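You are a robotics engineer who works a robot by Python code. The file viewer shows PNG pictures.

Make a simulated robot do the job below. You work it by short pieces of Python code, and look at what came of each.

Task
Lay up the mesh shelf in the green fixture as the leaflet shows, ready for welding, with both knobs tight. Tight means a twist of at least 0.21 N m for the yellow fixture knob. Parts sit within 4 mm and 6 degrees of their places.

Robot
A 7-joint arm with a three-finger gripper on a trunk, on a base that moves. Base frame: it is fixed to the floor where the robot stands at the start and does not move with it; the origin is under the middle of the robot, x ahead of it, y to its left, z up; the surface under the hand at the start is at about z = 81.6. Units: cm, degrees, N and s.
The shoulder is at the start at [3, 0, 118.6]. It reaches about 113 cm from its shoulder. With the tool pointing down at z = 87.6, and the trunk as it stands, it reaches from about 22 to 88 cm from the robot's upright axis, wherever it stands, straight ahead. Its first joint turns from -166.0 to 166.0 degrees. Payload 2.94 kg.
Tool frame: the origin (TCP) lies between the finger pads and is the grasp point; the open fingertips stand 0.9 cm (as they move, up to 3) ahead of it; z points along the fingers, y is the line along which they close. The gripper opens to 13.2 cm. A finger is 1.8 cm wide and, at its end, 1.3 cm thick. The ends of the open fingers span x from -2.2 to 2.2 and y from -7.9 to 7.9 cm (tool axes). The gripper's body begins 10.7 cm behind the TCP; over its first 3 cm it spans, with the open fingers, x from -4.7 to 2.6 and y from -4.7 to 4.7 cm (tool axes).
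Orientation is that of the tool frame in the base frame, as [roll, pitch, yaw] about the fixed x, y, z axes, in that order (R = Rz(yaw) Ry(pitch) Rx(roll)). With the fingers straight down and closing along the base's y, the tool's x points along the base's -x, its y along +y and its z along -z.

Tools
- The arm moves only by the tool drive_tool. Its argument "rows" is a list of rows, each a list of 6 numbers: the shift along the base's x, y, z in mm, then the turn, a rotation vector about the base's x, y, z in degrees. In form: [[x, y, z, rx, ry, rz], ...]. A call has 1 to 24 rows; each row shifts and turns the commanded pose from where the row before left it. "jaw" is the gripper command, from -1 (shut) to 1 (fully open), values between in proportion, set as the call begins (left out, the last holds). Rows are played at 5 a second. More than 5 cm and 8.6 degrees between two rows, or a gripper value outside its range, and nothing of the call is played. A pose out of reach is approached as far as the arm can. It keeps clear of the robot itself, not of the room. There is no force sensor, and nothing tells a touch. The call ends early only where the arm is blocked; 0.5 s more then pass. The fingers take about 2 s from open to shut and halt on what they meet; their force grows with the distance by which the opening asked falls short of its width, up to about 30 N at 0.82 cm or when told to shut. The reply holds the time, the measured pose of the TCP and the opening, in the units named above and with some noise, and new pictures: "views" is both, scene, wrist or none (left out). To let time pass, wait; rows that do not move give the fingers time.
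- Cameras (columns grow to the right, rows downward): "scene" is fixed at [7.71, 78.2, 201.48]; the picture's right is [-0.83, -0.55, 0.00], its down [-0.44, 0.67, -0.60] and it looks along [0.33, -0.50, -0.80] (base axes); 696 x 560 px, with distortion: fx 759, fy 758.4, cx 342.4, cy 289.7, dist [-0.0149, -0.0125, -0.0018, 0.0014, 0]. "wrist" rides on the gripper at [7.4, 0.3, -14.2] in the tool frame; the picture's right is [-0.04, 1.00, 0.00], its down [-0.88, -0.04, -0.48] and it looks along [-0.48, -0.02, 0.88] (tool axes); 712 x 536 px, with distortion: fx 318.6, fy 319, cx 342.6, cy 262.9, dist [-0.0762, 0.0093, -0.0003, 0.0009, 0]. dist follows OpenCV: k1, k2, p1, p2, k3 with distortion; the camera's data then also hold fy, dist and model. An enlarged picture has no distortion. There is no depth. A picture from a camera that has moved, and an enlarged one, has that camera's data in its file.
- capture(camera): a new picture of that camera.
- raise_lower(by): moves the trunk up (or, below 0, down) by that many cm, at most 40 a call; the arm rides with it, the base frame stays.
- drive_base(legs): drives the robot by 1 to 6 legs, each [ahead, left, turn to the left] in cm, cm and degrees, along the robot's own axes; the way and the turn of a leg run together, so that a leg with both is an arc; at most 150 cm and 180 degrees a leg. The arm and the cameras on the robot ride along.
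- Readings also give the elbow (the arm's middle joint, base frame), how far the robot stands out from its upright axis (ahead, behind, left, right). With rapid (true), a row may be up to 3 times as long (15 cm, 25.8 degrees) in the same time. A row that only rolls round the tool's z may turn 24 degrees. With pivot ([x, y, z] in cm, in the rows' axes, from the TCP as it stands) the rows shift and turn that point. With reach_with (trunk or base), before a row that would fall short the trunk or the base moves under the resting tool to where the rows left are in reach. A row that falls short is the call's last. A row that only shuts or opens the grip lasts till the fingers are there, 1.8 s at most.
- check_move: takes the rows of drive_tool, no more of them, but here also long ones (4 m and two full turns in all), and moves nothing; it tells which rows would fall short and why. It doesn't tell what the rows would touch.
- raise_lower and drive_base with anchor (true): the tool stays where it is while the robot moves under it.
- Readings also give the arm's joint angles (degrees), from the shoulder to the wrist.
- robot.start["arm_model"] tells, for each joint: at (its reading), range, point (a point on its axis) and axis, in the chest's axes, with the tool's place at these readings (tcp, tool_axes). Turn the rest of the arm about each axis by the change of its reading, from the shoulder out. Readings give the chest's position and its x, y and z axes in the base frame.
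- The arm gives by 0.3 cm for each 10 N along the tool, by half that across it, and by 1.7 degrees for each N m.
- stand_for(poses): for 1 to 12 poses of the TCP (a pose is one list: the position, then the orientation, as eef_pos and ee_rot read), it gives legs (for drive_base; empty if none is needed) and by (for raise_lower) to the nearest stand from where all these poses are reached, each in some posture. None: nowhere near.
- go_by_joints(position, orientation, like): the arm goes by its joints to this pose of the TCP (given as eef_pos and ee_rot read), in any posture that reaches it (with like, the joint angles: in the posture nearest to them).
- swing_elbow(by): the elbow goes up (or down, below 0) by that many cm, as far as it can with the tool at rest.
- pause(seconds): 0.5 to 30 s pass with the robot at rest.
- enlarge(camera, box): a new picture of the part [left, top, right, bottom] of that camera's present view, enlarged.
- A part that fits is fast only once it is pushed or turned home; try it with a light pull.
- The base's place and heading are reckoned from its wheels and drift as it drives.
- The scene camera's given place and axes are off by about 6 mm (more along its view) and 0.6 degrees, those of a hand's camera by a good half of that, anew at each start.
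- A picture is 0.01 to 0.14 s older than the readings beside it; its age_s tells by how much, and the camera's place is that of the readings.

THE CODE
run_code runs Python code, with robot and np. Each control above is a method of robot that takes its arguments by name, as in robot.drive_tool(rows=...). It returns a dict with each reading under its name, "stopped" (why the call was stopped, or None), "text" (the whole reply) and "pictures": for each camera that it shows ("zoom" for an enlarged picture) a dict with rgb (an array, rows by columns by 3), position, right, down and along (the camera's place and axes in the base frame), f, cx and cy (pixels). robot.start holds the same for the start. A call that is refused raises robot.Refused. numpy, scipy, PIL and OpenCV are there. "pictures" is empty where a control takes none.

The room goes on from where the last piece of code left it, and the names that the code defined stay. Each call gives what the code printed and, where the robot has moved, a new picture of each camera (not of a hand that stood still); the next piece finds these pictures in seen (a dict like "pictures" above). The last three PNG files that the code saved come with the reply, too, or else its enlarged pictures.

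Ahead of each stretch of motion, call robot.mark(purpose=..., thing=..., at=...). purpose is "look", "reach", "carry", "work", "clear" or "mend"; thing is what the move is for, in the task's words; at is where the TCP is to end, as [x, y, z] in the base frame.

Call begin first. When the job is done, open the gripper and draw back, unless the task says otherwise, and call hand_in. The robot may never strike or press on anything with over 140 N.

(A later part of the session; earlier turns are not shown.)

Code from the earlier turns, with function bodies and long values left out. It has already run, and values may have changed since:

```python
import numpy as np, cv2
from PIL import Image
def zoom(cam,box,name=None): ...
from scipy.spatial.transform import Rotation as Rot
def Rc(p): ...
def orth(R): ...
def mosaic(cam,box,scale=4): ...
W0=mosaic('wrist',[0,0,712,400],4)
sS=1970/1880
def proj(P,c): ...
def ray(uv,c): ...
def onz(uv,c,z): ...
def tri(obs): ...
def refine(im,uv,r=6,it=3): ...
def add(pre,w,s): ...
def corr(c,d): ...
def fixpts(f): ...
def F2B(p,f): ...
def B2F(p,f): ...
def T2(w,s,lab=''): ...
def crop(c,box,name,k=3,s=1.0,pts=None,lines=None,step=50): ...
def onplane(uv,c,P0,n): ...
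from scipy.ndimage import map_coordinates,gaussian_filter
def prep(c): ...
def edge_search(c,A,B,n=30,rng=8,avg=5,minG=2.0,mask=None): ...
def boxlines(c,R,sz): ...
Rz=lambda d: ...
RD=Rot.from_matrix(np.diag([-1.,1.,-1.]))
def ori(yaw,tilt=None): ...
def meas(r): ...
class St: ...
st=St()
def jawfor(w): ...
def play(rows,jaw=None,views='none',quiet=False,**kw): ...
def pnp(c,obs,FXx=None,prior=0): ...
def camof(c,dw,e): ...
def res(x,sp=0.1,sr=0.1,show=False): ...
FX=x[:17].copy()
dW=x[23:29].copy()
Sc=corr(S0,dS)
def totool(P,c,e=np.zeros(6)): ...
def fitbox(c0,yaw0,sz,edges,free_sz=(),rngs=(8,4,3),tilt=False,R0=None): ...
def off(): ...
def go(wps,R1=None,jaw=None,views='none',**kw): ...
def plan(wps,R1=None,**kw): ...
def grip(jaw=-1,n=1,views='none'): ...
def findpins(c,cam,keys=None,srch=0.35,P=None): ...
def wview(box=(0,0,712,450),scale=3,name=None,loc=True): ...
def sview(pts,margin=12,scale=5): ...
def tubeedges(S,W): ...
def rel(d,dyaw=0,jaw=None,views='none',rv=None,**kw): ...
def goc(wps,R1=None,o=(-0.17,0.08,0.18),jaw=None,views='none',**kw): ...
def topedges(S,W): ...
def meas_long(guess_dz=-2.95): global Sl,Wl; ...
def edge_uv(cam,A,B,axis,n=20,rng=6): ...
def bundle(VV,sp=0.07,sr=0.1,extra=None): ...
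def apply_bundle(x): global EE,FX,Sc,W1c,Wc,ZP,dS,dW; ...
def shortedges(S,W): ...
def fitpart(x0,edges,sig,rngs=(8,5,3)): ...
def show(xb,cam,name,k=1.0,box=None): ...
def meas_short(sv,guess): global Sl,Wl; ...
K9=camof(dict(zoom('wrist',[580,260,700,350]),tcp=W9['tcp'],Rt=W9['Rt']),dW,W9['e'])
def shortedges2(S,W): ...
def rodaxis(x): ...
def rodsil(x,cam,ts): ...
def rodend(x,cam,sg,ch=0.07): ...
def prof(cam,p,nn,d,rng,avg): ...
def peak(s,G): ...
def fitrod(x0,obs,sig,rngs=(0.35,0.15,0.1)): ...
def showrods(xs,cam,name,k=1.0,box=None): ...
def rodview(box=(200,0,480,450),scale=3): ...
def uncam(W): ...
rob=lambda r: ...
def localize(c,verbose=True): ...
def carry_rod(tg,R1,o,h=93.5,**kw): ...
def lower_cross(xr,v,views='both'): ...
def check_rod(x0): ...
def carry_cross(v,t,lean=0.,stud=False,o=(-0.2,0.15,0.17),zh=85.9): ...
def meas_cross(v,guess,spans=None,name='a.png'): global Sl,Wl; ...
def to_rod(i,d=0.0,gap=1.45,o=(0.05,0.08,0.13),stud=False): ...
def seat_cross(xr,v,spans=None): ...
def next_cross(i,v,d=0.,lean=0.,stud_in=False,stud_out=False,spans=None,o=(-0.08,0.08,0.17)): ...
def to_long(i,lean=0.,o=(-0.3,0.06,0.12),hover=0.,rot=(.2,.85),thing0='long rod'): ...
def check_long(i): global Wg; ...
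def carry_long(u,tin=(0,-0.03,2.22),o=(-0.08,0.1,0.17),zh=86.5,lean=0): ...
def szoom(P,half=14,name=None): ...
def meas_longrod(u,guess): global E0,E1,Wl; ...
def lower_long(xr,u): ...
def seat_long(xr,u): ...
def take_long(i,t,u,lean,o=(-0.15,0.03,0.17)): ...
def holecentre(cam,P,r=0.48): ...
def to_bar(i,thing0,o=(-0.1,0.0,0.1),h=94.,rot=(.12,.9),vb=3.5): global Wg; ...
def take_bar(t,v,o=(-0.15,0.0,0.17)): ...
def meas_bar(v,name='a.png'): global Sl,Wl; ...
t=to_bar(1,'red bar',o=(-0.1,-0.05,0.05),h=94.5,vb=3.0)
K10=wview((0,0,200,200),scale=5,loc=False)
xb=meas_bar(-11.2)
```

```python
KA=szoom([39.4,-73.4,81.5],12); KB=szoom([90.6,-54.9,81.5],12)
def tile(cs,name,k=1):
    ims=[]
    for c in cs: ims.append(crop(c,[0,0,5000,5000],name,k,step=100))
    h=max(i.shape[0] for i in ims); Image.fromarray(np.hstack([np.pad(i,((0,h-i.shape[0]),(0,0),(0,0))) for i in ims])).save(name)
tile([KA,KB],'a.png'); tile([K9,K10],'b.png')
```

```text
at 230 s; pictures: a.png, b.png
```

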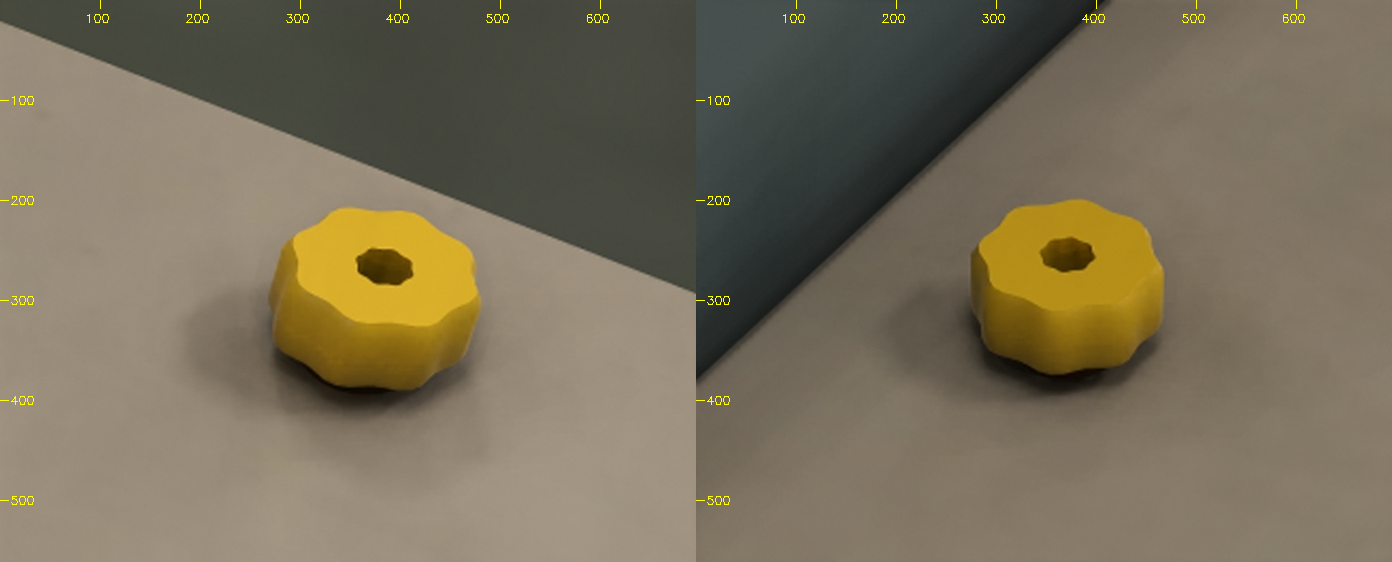

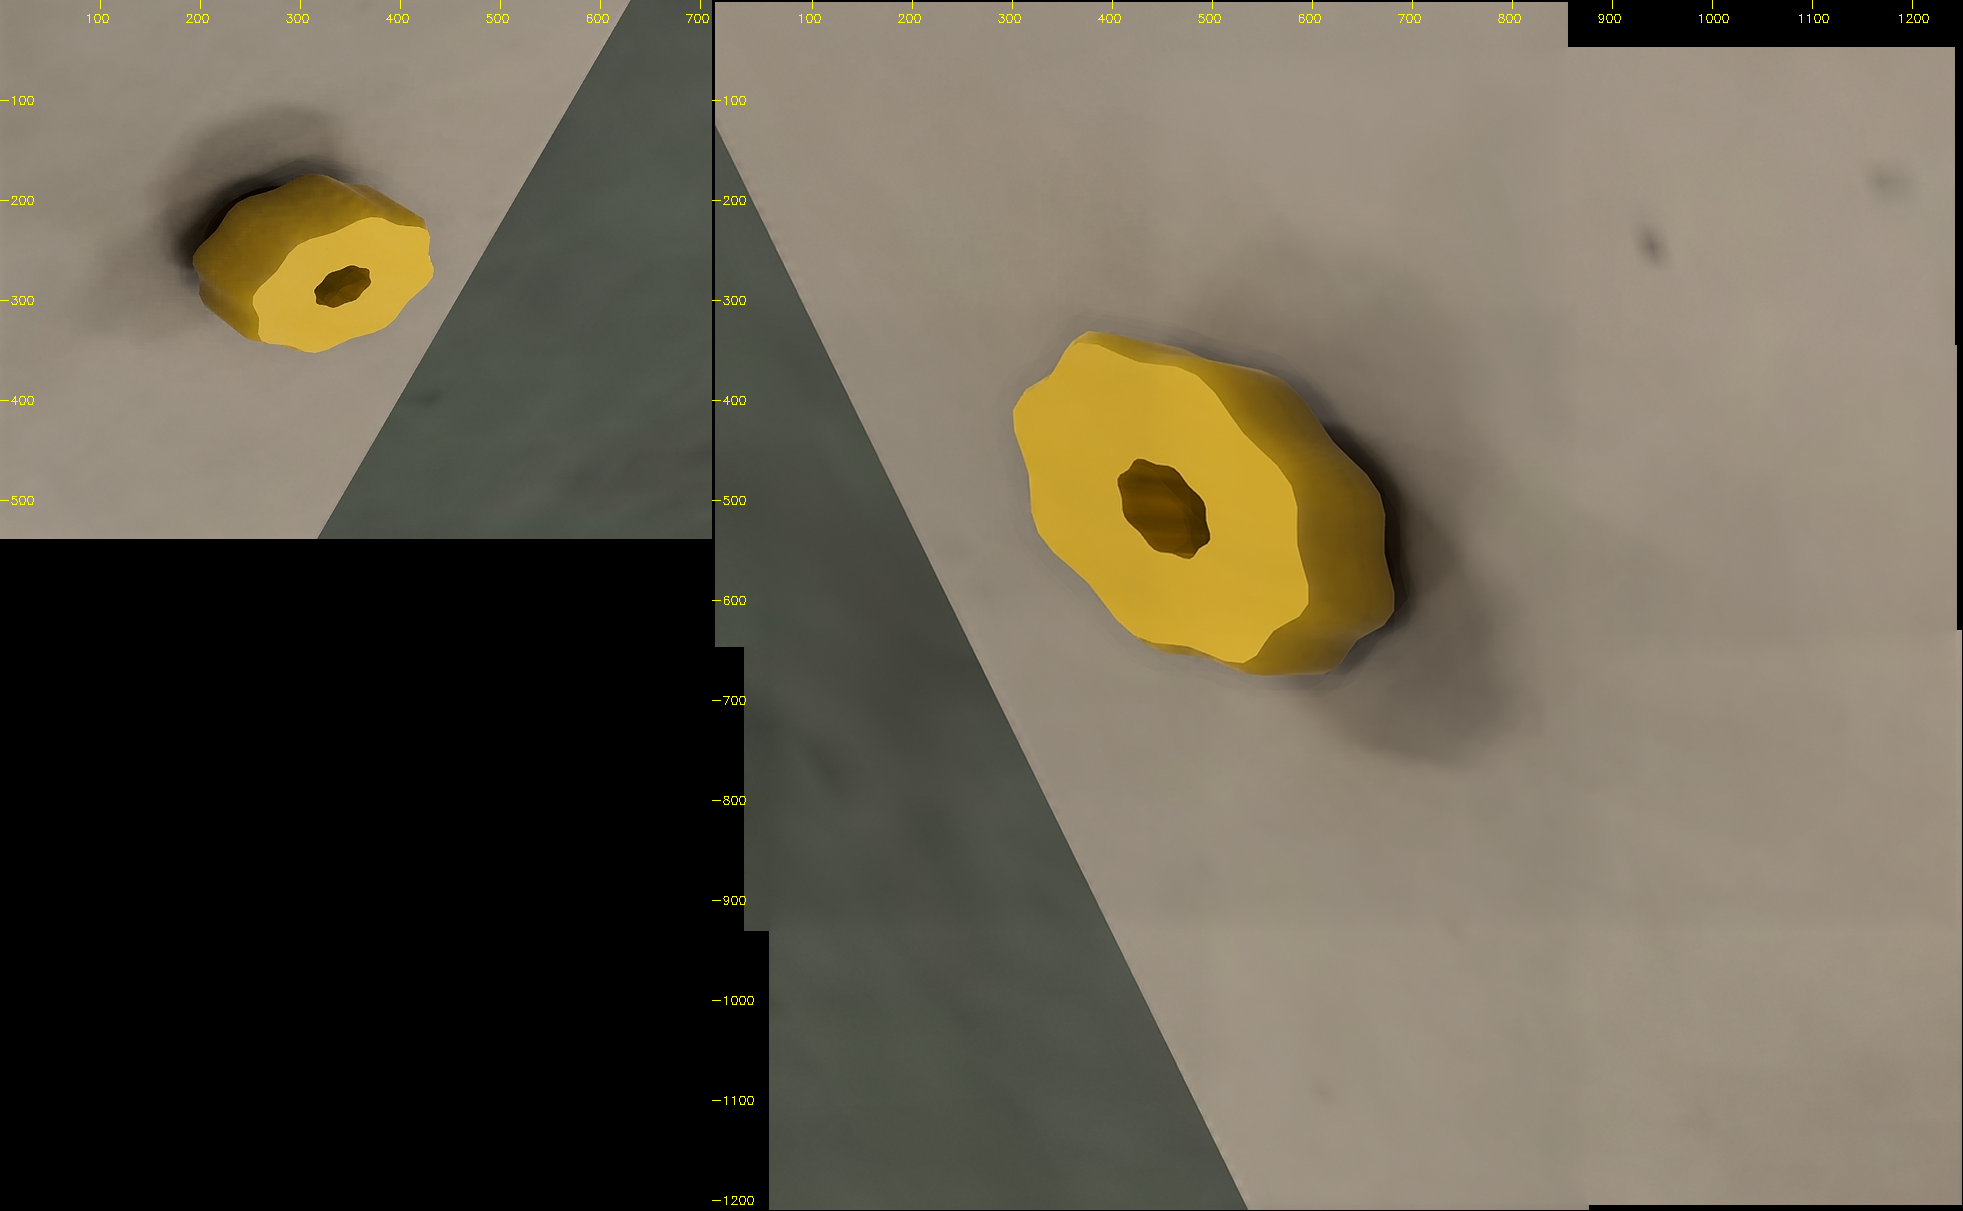

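```python
PA,e=tri([((385,267),KA),((343,286),K9),((452,509),K10)]); print(PA,e)
PA2,e=tri([((385,267),KA),((343,286),K9)]); print(PA2,e)
PB=onz([(371,255)],KB,PA2[2])[0]; print(PB)
def rectify(cam,C,half=3.,n=480,R=None):
    """top view of the plane through C: right = +x, up = +y (of R)"""
    s=np.linspace(-half,half,n); X,Y=np.meshgrid(s,-s); Q=np.stack([X,Y,0*X],-1).reshape(-1,3)
    if R is not None: Q=R.apply(Q)
    uv=proj(Q+C,cam).reshape(n,n,2).astype(np.float32)
    return cv2.remap(cam['rgb'],uv[...,0],uv[...,1],cv2.INTER_CUBIC)
def grid(im,half=3.):
    im=im.copy(); n=len(im); k=n/2/half
    for r_ in(0.5,1,1.5,2): cv2.circle(im,(n//2,n//2),int(r_*k),(255,0,255),1,cv2.LINE_AA)
    cv2.line(im,(0,n//2),(n,n//2),(0,255,255),1); cv2.line(im,(n//2,0),(n//2,n),(0,255,255),1); return im
Image.fromarray(np.hstack([grid(rectify(KA,PA2)),grid(rectify(K9,PA2)),grid(rectify(KB,PB))])).save('a.png')
for z_ in(80.42,80.7,81.0): print(z_,onz([(410,390)],KA,z_)-PA2, onz([(365,374)],KB,z_)-PB)
print('table far edge',onz([(0,378),(410,0)],KB,80.42),'side edge',onz([(0,22),(695,292)],KA,80.42))
print('near edge',onz(np.array([(1806,376),(720,1950)])*sS,Sc,80.42),'far corner',onz(np.array([(936,35)])*sS,Sc,80.42))
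for nm,P in(('A',PA2),('B',PB)):
    print(nm,robot.stand_for(poses=[[P[0],P[1],84.0,180,0,180]]))
```

```text
[ 39.08 -73.9   81.77] [np.float64(0.05494381817491227), np.float64(0.13704409187826408), np.float64(0.15220941923801878)]
[ 39.11 -73.73  81.81] [np.float64(0.05319424923622101), np.float64(0.05319424923620092)]
[ 90.64 -55.54  81.81]
80.42 [[-1.1   0.69 -1.39]] [[-0.61  1.1  -1.39]]
80.7 [[-1.17  1.04 -1.11]] [[-0.8   1.41 -1.11]]
81.0 [[-1.24  1.42 -0.81]] [[-1.    1.74 -0.81]]
table far edge [[ 94.96 -51.1   80.42]
 [ 94.7  -63.23  80.42]] side edge [[ 47.02 -77.86  80.42]
 [ 35.15 -77.7   80.42]]
near edge [[ 29.97 -77.45  80.42]
 [ 32.1   43.36  80.42]] far corner [[ 94.27 -78.58  80.42]]
A {'stopped': None, 'text': 'legs: [[0.0, -15.0, 0.0]]\nby: 0.0', 'legs': [[0.0, -15.0, 0.0]], 'by': 0.0, 'pictures': {}}
B {'stopped': None, 'text': 'legs: [[22.5, -45.0, 0.0]]\nby: 20.0', 'legs': [[22.5, -45.0, 0.0]], 'by': 20.0, 'pictures': {}}
at 230 s; pictures: scene, wrist, a.png
```

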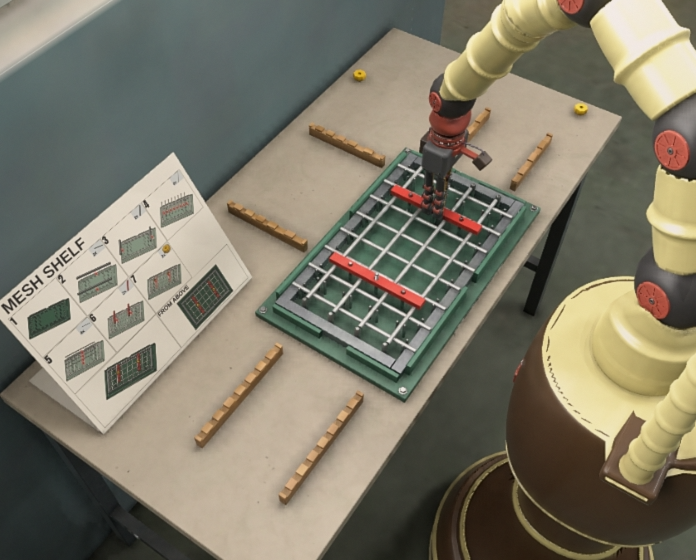

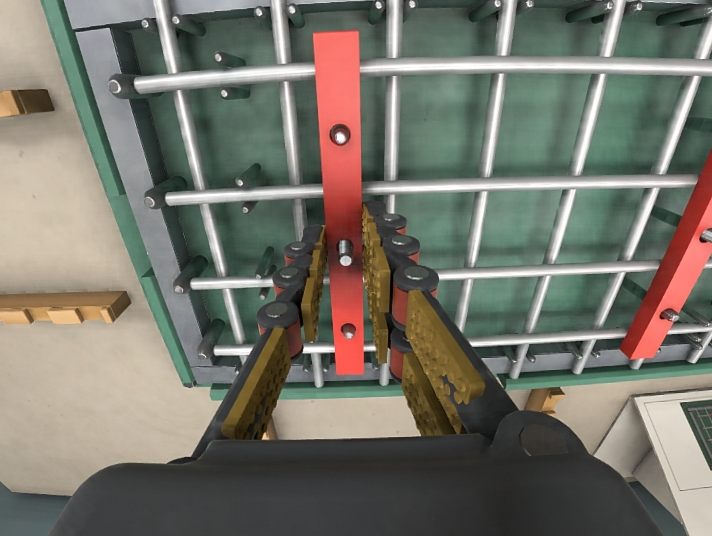

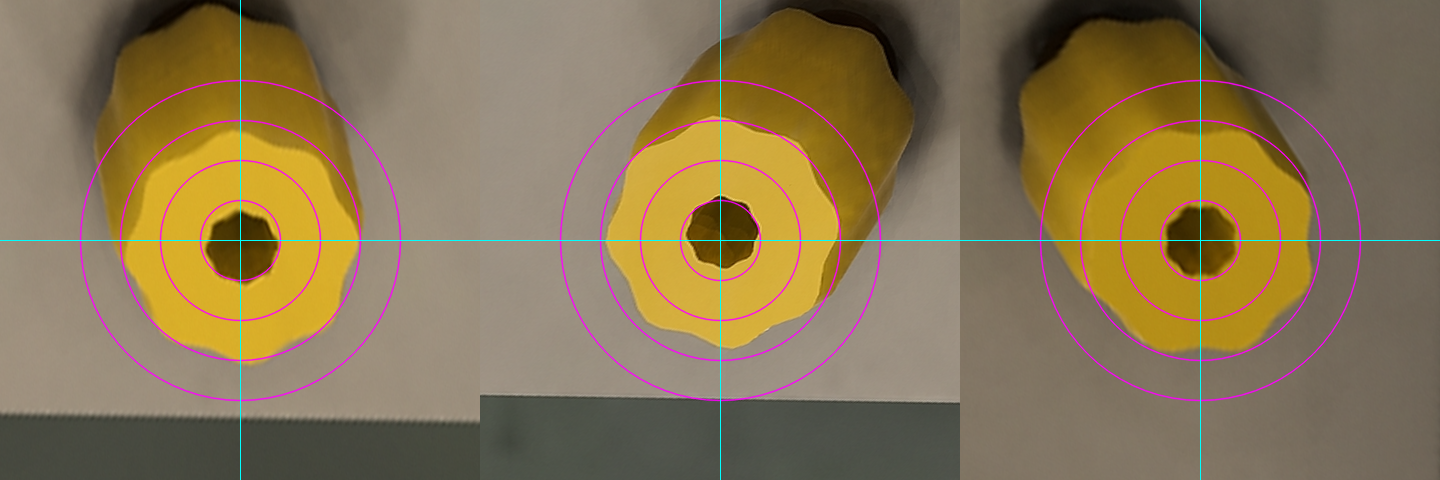

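```python
g=np.array([39.13,-73.6,83.65]); o=np.array([-0.05,-0.1,0.05])
rows=plan([(st.p[0],st.p[1],94.5),(g[0]-o[0],g[1]-o[1],92.5),g-o+[0,0,3.2]],ori(71.4),v=23.5,acc=40,w=42,blend=[(3,6),(7,4.5)],rot=(.12,.9))
print(len(rows),robot.check_move(rows=np.r_[rows,[[0,0,-33,0,0,0]]].tolist())['text'])
```

```text
17 every row is in reach
at 230 s; pictures: scene, wrist
```

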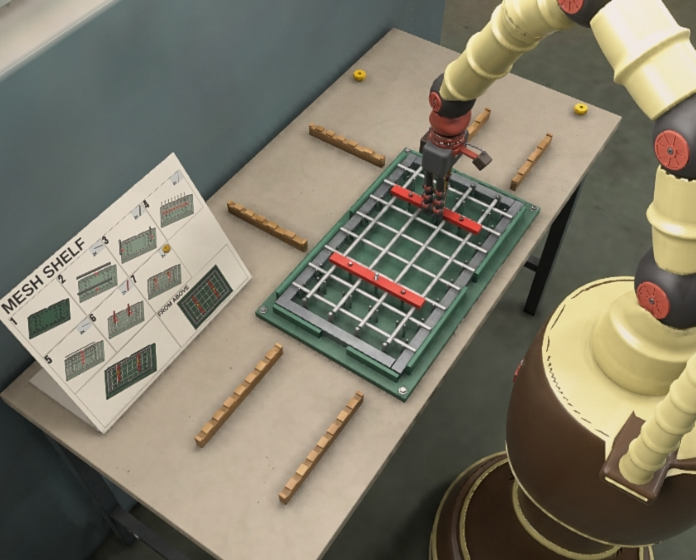

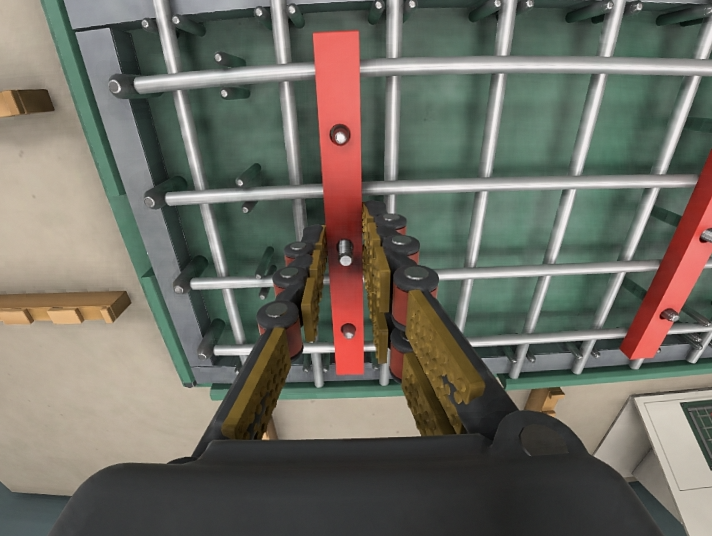

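```python
robot.mark(purpose='clear',thing='red bar',at=[50.8,-21.9,94.5])
grip(jawfor(4.6))
robot.mark(purpose='reach',thing='knob',at=g.tolist())
r=play(rows,views='both'); print(r['eef_pos'],r['ee_rot'])
def wzoom(box,e=np.zeros(6)):
    c=zoom('wrist',box); c['tcp'],c['Rt']=meas(st.last); return camof(c,dW,e)
Kw=wzoom([285,165,405,255]); Ks=szoom([39.1,-73.6,84],20)
tile([Kw,Ks],'a.png')
```

```text
t 231.3 n 1 cmd [ 50.88 -21.87  88.29] meas-cmd [-0.14 -0.09  0.11] [ 0.2  -0.1  -0.06] gap 4.54 j [25.0, 18.2, 37.9, 93.9, 0.6, 29.8, -24.4] base [0.05, -0.34, -0.1] [0.49, -0.04, 118.85]
t 235.2 n 17 cmd [ 39.18 -73.5   86.8 ] meas-cmd [-0.08 -0.02  0.06] [ 0.38  0.19 -0.1 ] gap 4.54 j [63.9, 64.2, 12.8, 40.4, 0.0, 62.6, -135.3] base [0.05, -0.34, -0.1] [0.36, -0.58, 118.82]
[39.1, -73.52, 86.86] [179.7, 0.3, -108.7]
at 235 s; pictures: scene, wrist, a.png
```

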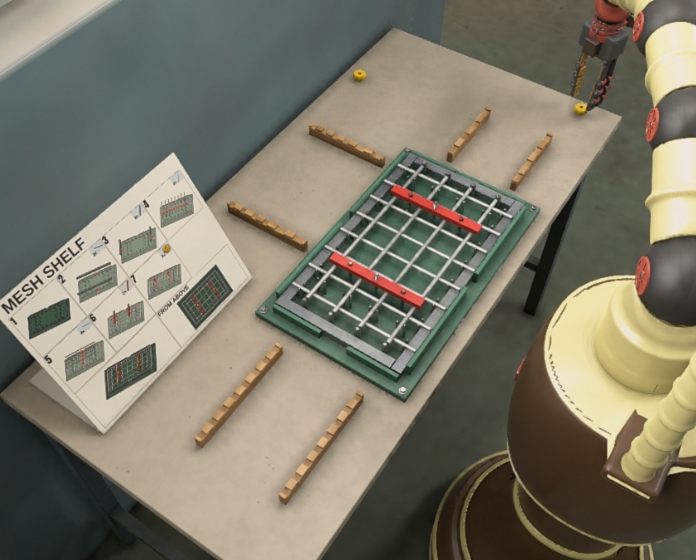

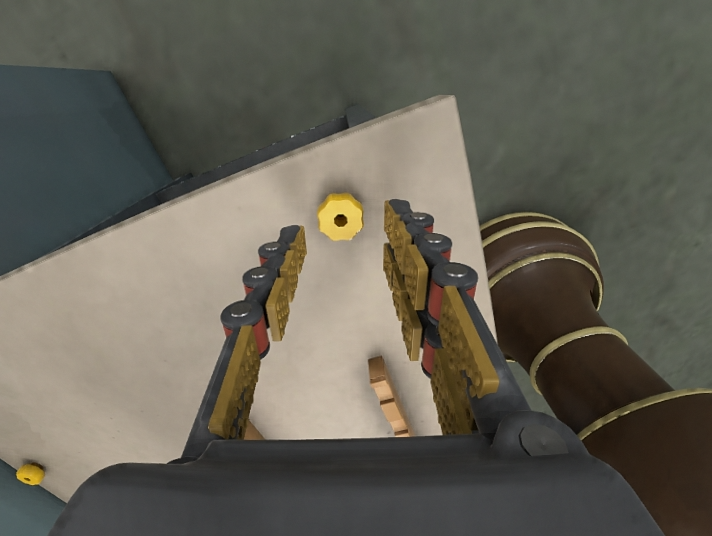

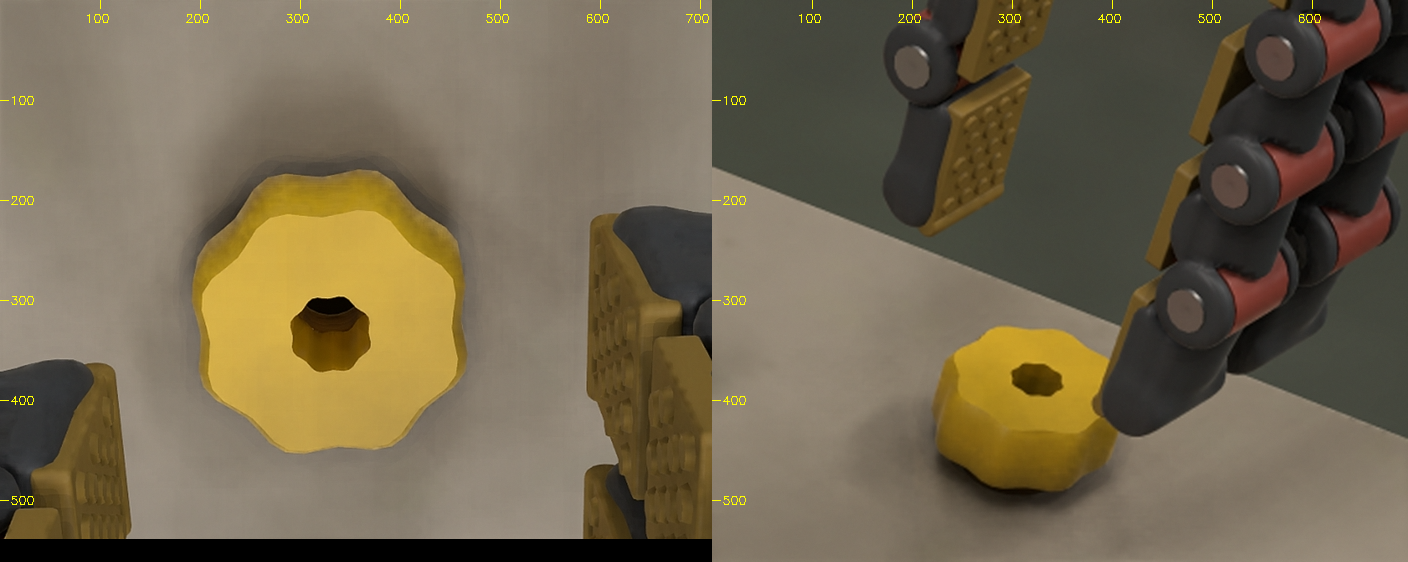

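```python
PA,e=tri([((331,335),Kw),((325,379),Ks)]); print(PA,e,'in tool',totool(PA,Kw))
for s_,w_ in[((216,235),(131,527)),((292,189),(108,365))]:
    Pp,e=tri([(s_,Ks),(w_,Kw)]); print('tip',Pp,e,totool(Pp,Kw))
def knobfit(cam,C,R=None):
    """centre of the lobed top outline and hole on the level plane through C"""
    im=rectify(cam,C,2.2,440,R).astype(float); k=100.
    g_=gaussian_filter(im[...,0],1.0); m=(g_<0.62*np.median(g_[130:150,200:240]))
    yy,xx=np.mgrid[:440,:440]; m&=np.hypot(xx-219.5,yy-219.5)<85
    from scipy.ndimage import label,binary_fill_holes
    lb,n=label(m); i=np.argmax([(lb==j+1).sum() for j in range(n)])+1; m=binary_fill_holes(lb==i)
    return np.array([(xx[m].mean()-219.5)/k,-(yy[m].mean()-219.5)/k]),np.sqrt(m.sum()/np.pi)/k
print(knobfit(Kw,PA))
Image.fromarray(np.hstack([grid(rectify(Kw,PA)),grid(rectify(Ks,PA))])).save('a.png')
Kb=wzoom([0,440,70,500]); tile([Kb],'b.png')
```

```text
[ 39.14 -73.9   81.76] [np.float64(0.0021364012839832935), np.float64(0.002136401283981782)] in tool [ 0.37 -0.19  5.1 ]
tip [ 41.54 -73.51  84.03] [np.float64(0.057986838423314334), np.float64(0.05798683842333629)] [-0.78 -2.32  2.82]
tip [ 40.94 -75.25  84.14] [np.float64(0.01008912734923254), np.float64(0.010089127349234112)] [ 1.06 -2.31  2.7 ]
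(array([-0.01, -0.03]), np.float64(0.41951583530424436))
at 235 s; pictures: a.png, b.png
```

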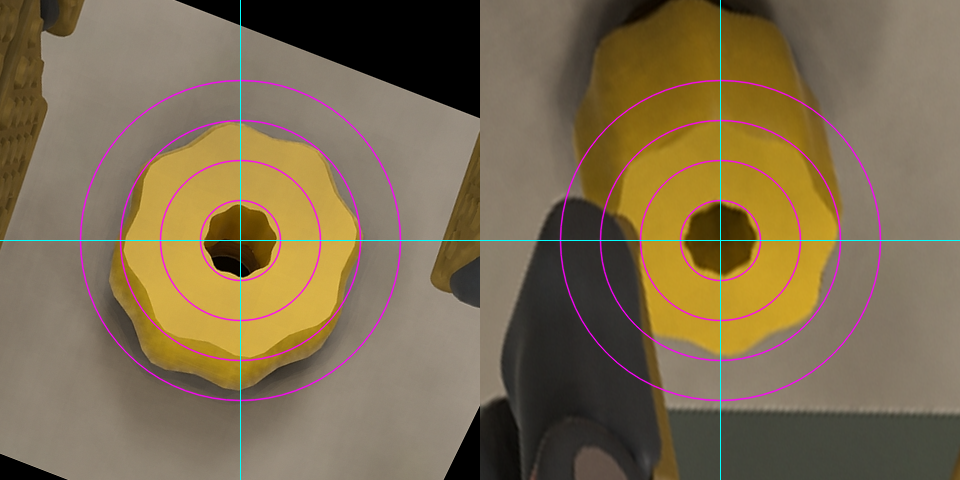

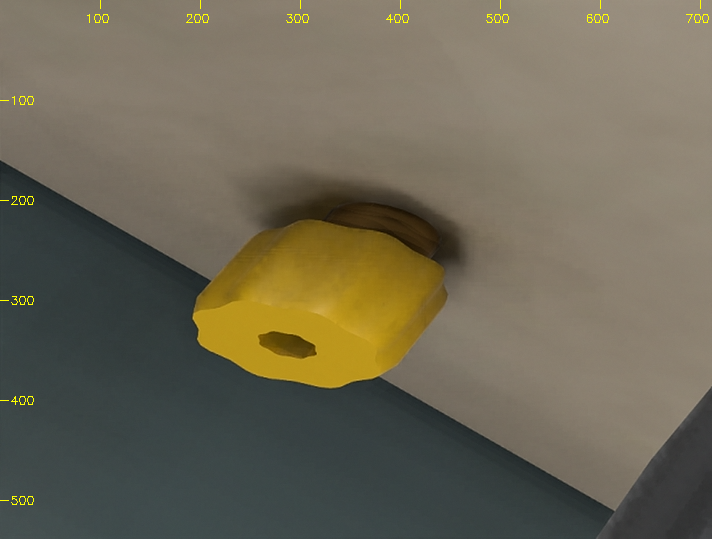

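```python
d=meas(st.last)[1].apply([0.27,-0.2,3.55]); print(d)
r=rel([(d[0],d[1],-1.5),d],rv=[-0.25,-0.15,0],v=6,acc=20,rot=(0,.5),blend=0.8)
Kw=wzoom([285,185,405,275]); Ks=szoom([39.1,-73.6,82],20); tile([Kw,Ks],'a.png')
```

```text
[ 0.09 -0.3  -3.55]
t 236.5 n 5 cmd [ 39.27 -73.8   83.25] meas-cmd [ 0.02 -0.11  0.05] [ 0.16  0.18 -0.  ] gap 4.54 j [64.0, 67.6, 12.8, 38.5, 0.0, 60.6, -135.3] base [0.05, -0.34, -0.1] [0.36, -0.59, 118.81]
at 237 s; pictures: scene, wrist, a.png
```

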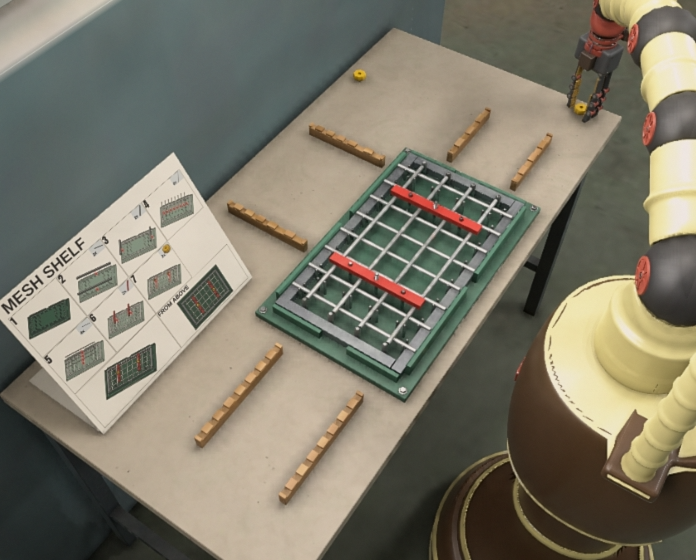

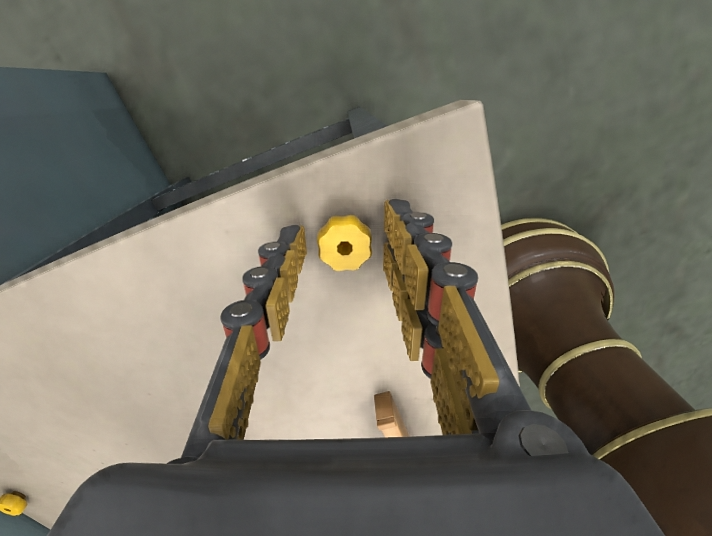

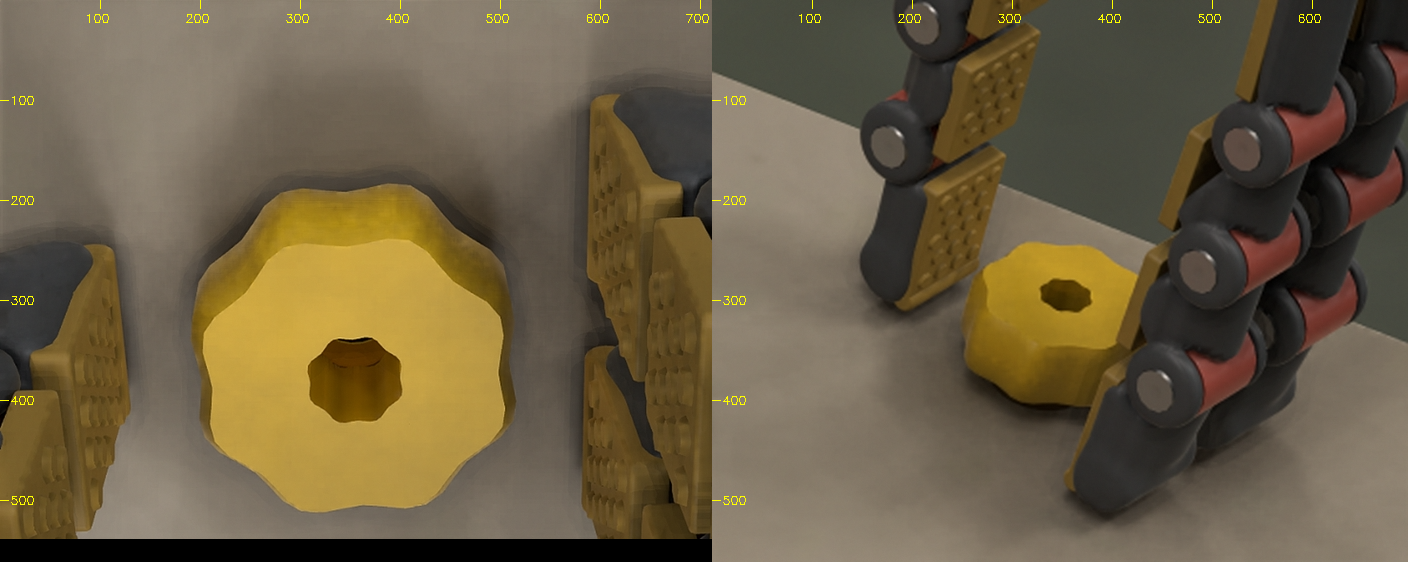

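```python
PA,e=tri([((355,381),Kw),((354,295),Ks)]); print(PA,e,'in tool',totool(PA,Kw))
r=grip(-1); assert 2.6<r['finger_gap']<3.2
def knob_in_tool(zt=1.6,box=(285,185,405,275)):
    K=wzoom(list(box)); C=K['tcp']+K['Rt'].apply([0,0,zt]); Rk=K['Rt']*RD.inv()
    c,rr=knobfit(K,C,Rk); P=C+Rk.apply([c[0],c[1],0]); return totool(P,K),rr,K
t,rr,Kw=knob_in_tool(); print(t,rr)
SA=F2B([0,11.2,FX[16]],FX); print(SA)
tg=SA+[0,0,4.1]; o=np.array([-0.12,0.05,0.12])
robot.mark(purpose='carry',thing='knob',at=(SA+[0,0,3.0]).tolist())
rows=plan([(st.p[0],st.p[1]+1,96),(tg[0]-o[0],tg[1]-o[1],96),tg-o],ori(163),v=23.5,acc=35,w=42,blend=[(7,8),(7,3.6)],vend=7,dend=1.2,rot=(.1,.92)); print(len(rows))
r=play(rows,views='both'); print(r['eef_pos'],r['ee_rot'])
t,rr,Kw=knob_in_tool(); print(t,rr); Ks=szoom(SA+[0,0,1],20); tile([Kw,Ks],'a.png')
```

```text
[ 39.18 -73.95  81.73] [np.float64(0.03305676695359762), np.float64(0.03305676695358282)] in tool [0.07 0.09 1.57]
t 237.7 n 1 cmd [ 39.27 -73.8   83.25] meas-cmd [ 0.02 -0.07  0.01] [0.25 0.15 0.  ] gap 2.87 j [63.9, 67.8, 12.7, 38.4, -0.1, 60.9, -135.2] base [0.05, -0.34, -0.1] [0.35, -0.58, 118.82]
[0.01 0.2  1.6 ] 0.41666078760142455
[51.34  0.53 87.88]
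23
t 243.4 n 23 cmd [51.46  0.48 91.86] meas-cmd [-0.11 -0.15 -0.04] [0.12 0.07 0.1 ] gap 2.87 j [-0.3, 9.7, 39.1, 100.7, 0.2, 30.2, -163.0] base [0.05, -0.34, -0.1] [0.48, 0.0, 118.91]
[51.35, 0.33, 91.82] [-179.9, 0.1, -16.9]
[-0.29 -0.1   1.6 ] 0.4219368665364454
at 243 s; pictures: scene, wrist, a.png
```

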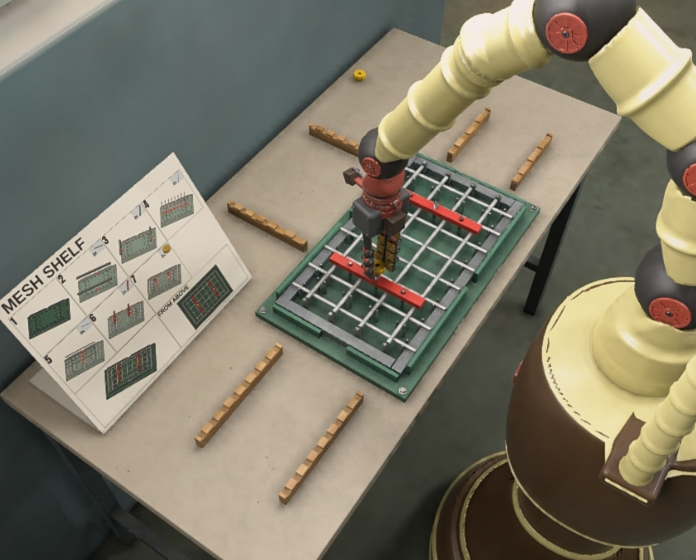

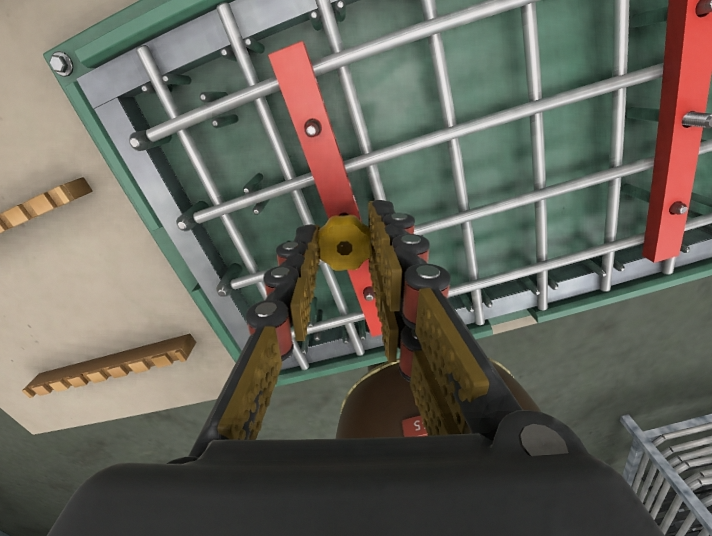

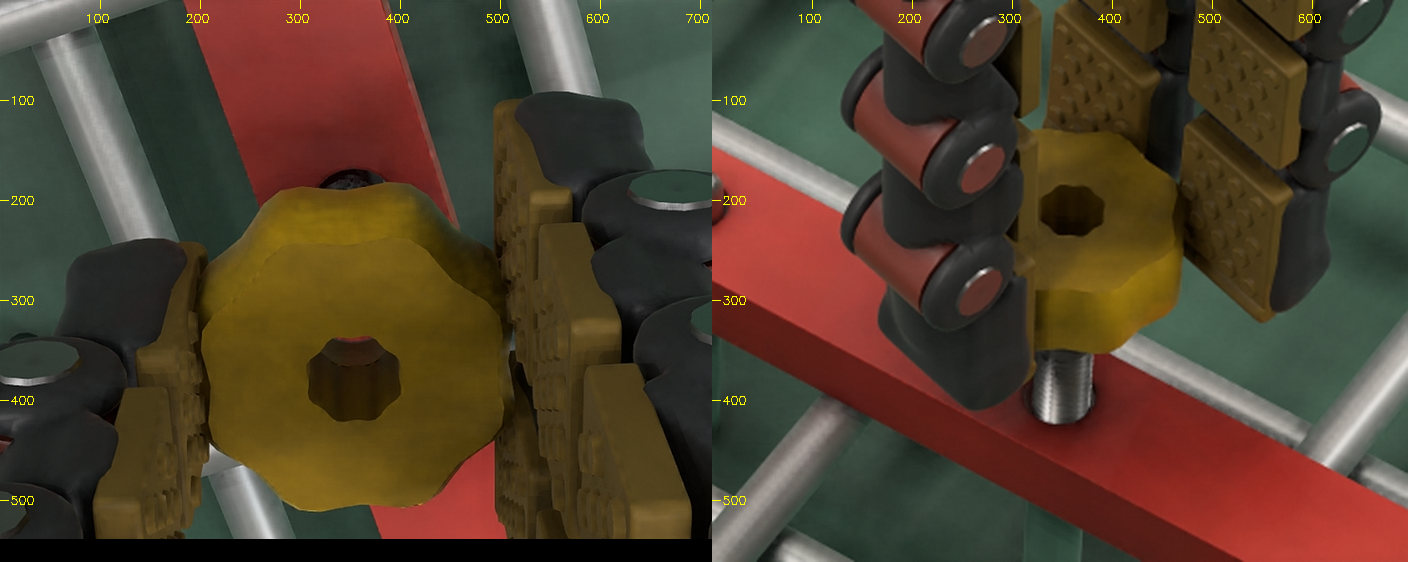

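```python
p0,R0=meas(robot.start); MR=R0.inv().as_matrix()@orth(Rc(W0)).T; MP=R0.inv().apply(W0['position']-p0); print(MP)
def setpose(c):
    Rt=Rot.from_matrix(orth(Rc(c)).T@MR.T); c['Rt']=Rt; c['tcp']=np.array(c['position'])-Rt.apply(MP); return c
def wzoom(box,e=np.zeros(6)): return camof(setpose(zoom('wrist',box)),dW,e)
def wview(box=(0,0,712,450),scale=3,name=None,loc=True):
    c=setpose(mosaic('wrist',list(box),scale))
    if not loc: return camof(c,dW,np.zeros(6))
    cam,e,obs=localize(c); cam['e']=e; cam['obs']=obs; return cam
t,rr,Kw=knob_in_tool(); print(t,rr,Kw['tcp'],Kw['Rt'].as_euler('xyz',degrees=True),st.last['eef_pos'])
Wl=wview(); print(list(Wl['obs']))
Kw=wzoom([285,185,405,275],Wl['e'])
P,e=tri([((354,380),Kw),((360,211),Ks)]); print(P,e,'in tool',totool(P,Kw,Wl['e']),'off stud',P-SA)
print('true tcp',Wl['tcp']+Wl['e'][:3])
crop(Ks,[0,0,696,562],'a.png',1.5,pts=[SA,SA-[0,0,1.46],P],lines=[(SA-[0,0,1.46],SA+[0,0,3])],step=100)
o_=crop(Wl,[500,100,1600,1200],'b.png',1,pts=list(fixpts(FX).values()),step=100)
```

```text
[  7.57   0.41 -14.29]
[ 0.02 -0.    1.6 ] 0.42822695551597617 [51.02  0.54 91.69] [179.94   0.14 -16.87] [51.35, 0.33, 91.82]
pins 9 / 10 rms 0.43 tool err [ 0.17  0.01  0.07 -0.   -0.03  0.08]
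['n7', 'n9', 'f13', 'f15', 'l4', 'l5', 'l6', 'l7', 'G5']
[51.33  0.49 90.45] [np.float64(0.0070139403789648965), np.float64(0.0070139403789602935)] in tool [0.15 0.01 1.31] off stud [-0.01 -0.04  2.58]
true tcp [51.2   0.54 91.76]
at 243 s; pictures: a.png, b.png
```

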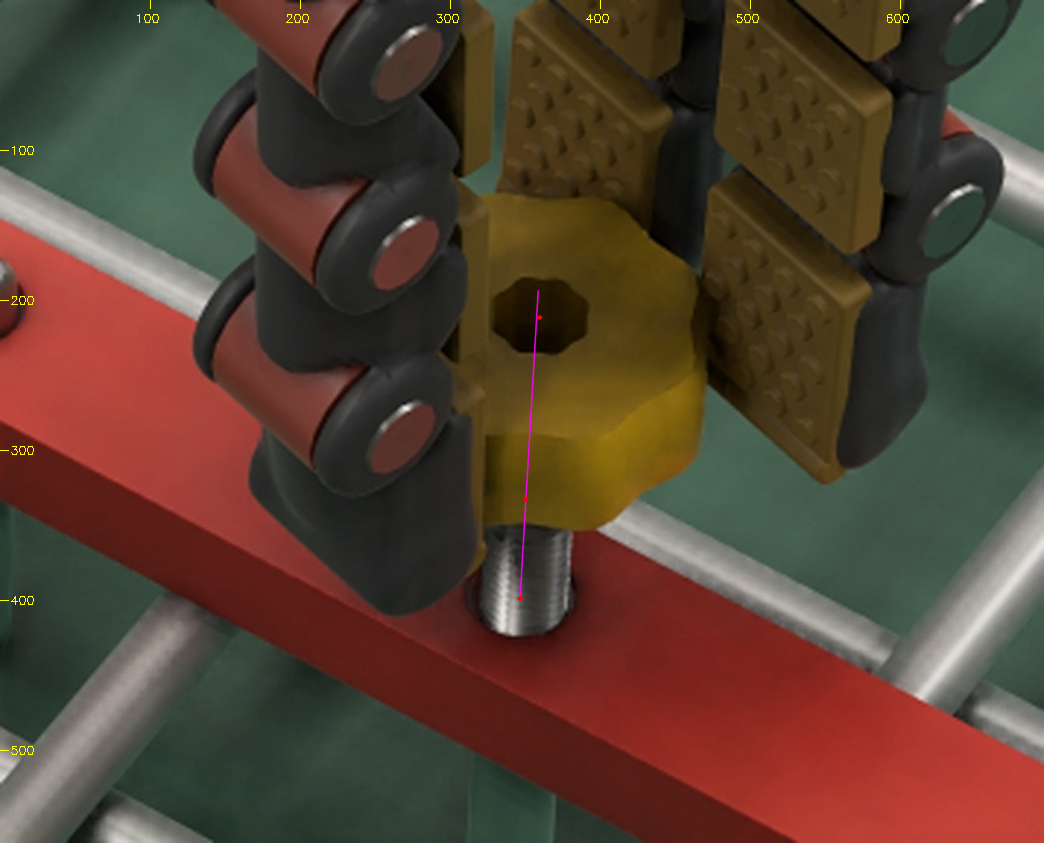

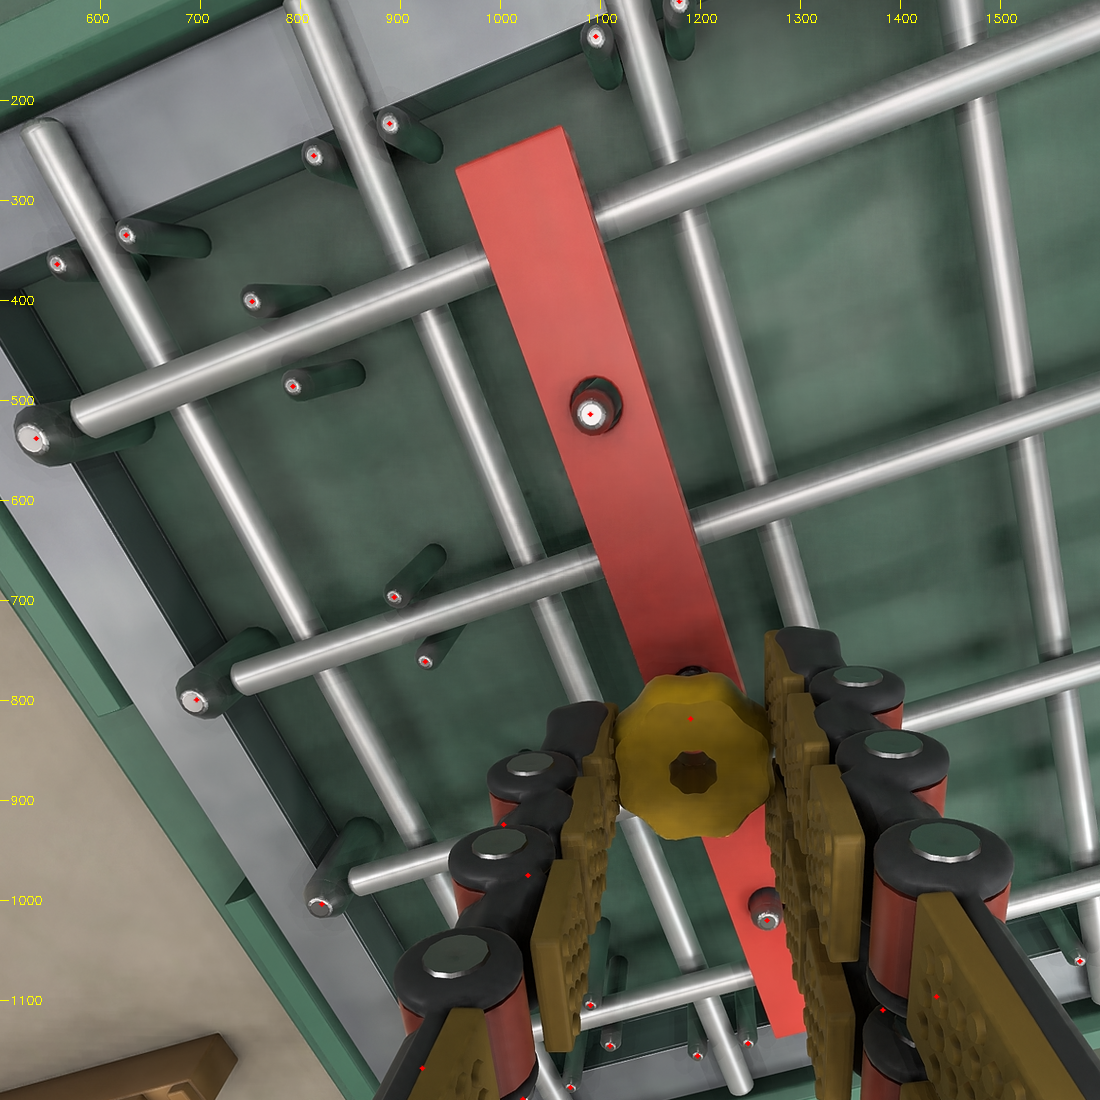

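```python
PBt,e=tri([((287,344),Kb),((371,255),KB)]); print('knob B top',PBt,e)
def ringlines(C,r,n=24): 
    a=np.linspace(0,2*np.pi,n+1); Q=np.c_[C[0]+r*np.cos(a),C[1]+r*np.sin(a),np.full(n+1,C[2])]; return list(zip(Q[:-1],Q[1:]))
crop(Kb,[100,100,600,450],'b.png',2,lines=ringlines(PBt,1.46)+ringlines(PBt-[0,0,1.2],1.55)+ringlines(PBt-[0,0,1.8],0.85),step=100)
def kstate(SAx,name='a.png',full=True):
    """knob top from both cameras, relative to the stud tip"""
    global Kw,Ks,Wl
    Wl=wview((0,0,712,450),scale=2.5); Kw=wzoom([285,185,405,275],Wl['e']); Ks=szoom(SAx+[0,0,0.5],20)
    T=Wl['tcp']+Wl['e'][:3]; print('tcp-stud',T-SAx,'cmd-stud',st.p-SAx,'picture tcp-cmd',Wl['tcp']-st.p,'rot-cmd',(Wl['Rt']*st.R.inv()).as_rotvec(degrees=True))
    tile([Kw,Ks],name); return T
T0=Wl['tcp']+Wl['e'][:3]; print('before',T0-SA,st.p-SA,Wl['tcp']-st.p)
r=rel([(0.0,0.02,-1.15)],v=2,acc=8)
T=kstate(SA)
```

```text
knob B top [ 90.72 -55.66  81.76] [np.float64(0.04532458459097572), np.float64(0.04532458459097674)]
before [-0.15  0.01  3.89] [ 0.12 -0.05  3.98] [-0.44  0.06 -0.16]
t 244.7 n 5 cmd [51.46  0.5  90.71] meas-cmd [-0.11  0.13  0.05] [0.12 0.07 0.1 ] gap 2.87 j [-0.4, 10.9, 39.7, 100.2, 0.1, 29.1, -162.9] base [0.05, -0.34, -0.1] [0.48, 0.0, 118.9]
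pins 10 / 12 rms 0.36 tool err [ 0.28  0.06  0.04 -0.03 -0.    0.08]
tcp-stud [-0.1   0.02  2.73] cmd-stud [ 0.12 -0.03  2.83] picture tcp-cmd [-0.5  -0.01 -0.14] rot-cmd [0.02 0.07 0.13]
at 245 s; pictures: scene, wrist, b.png, a.png
```

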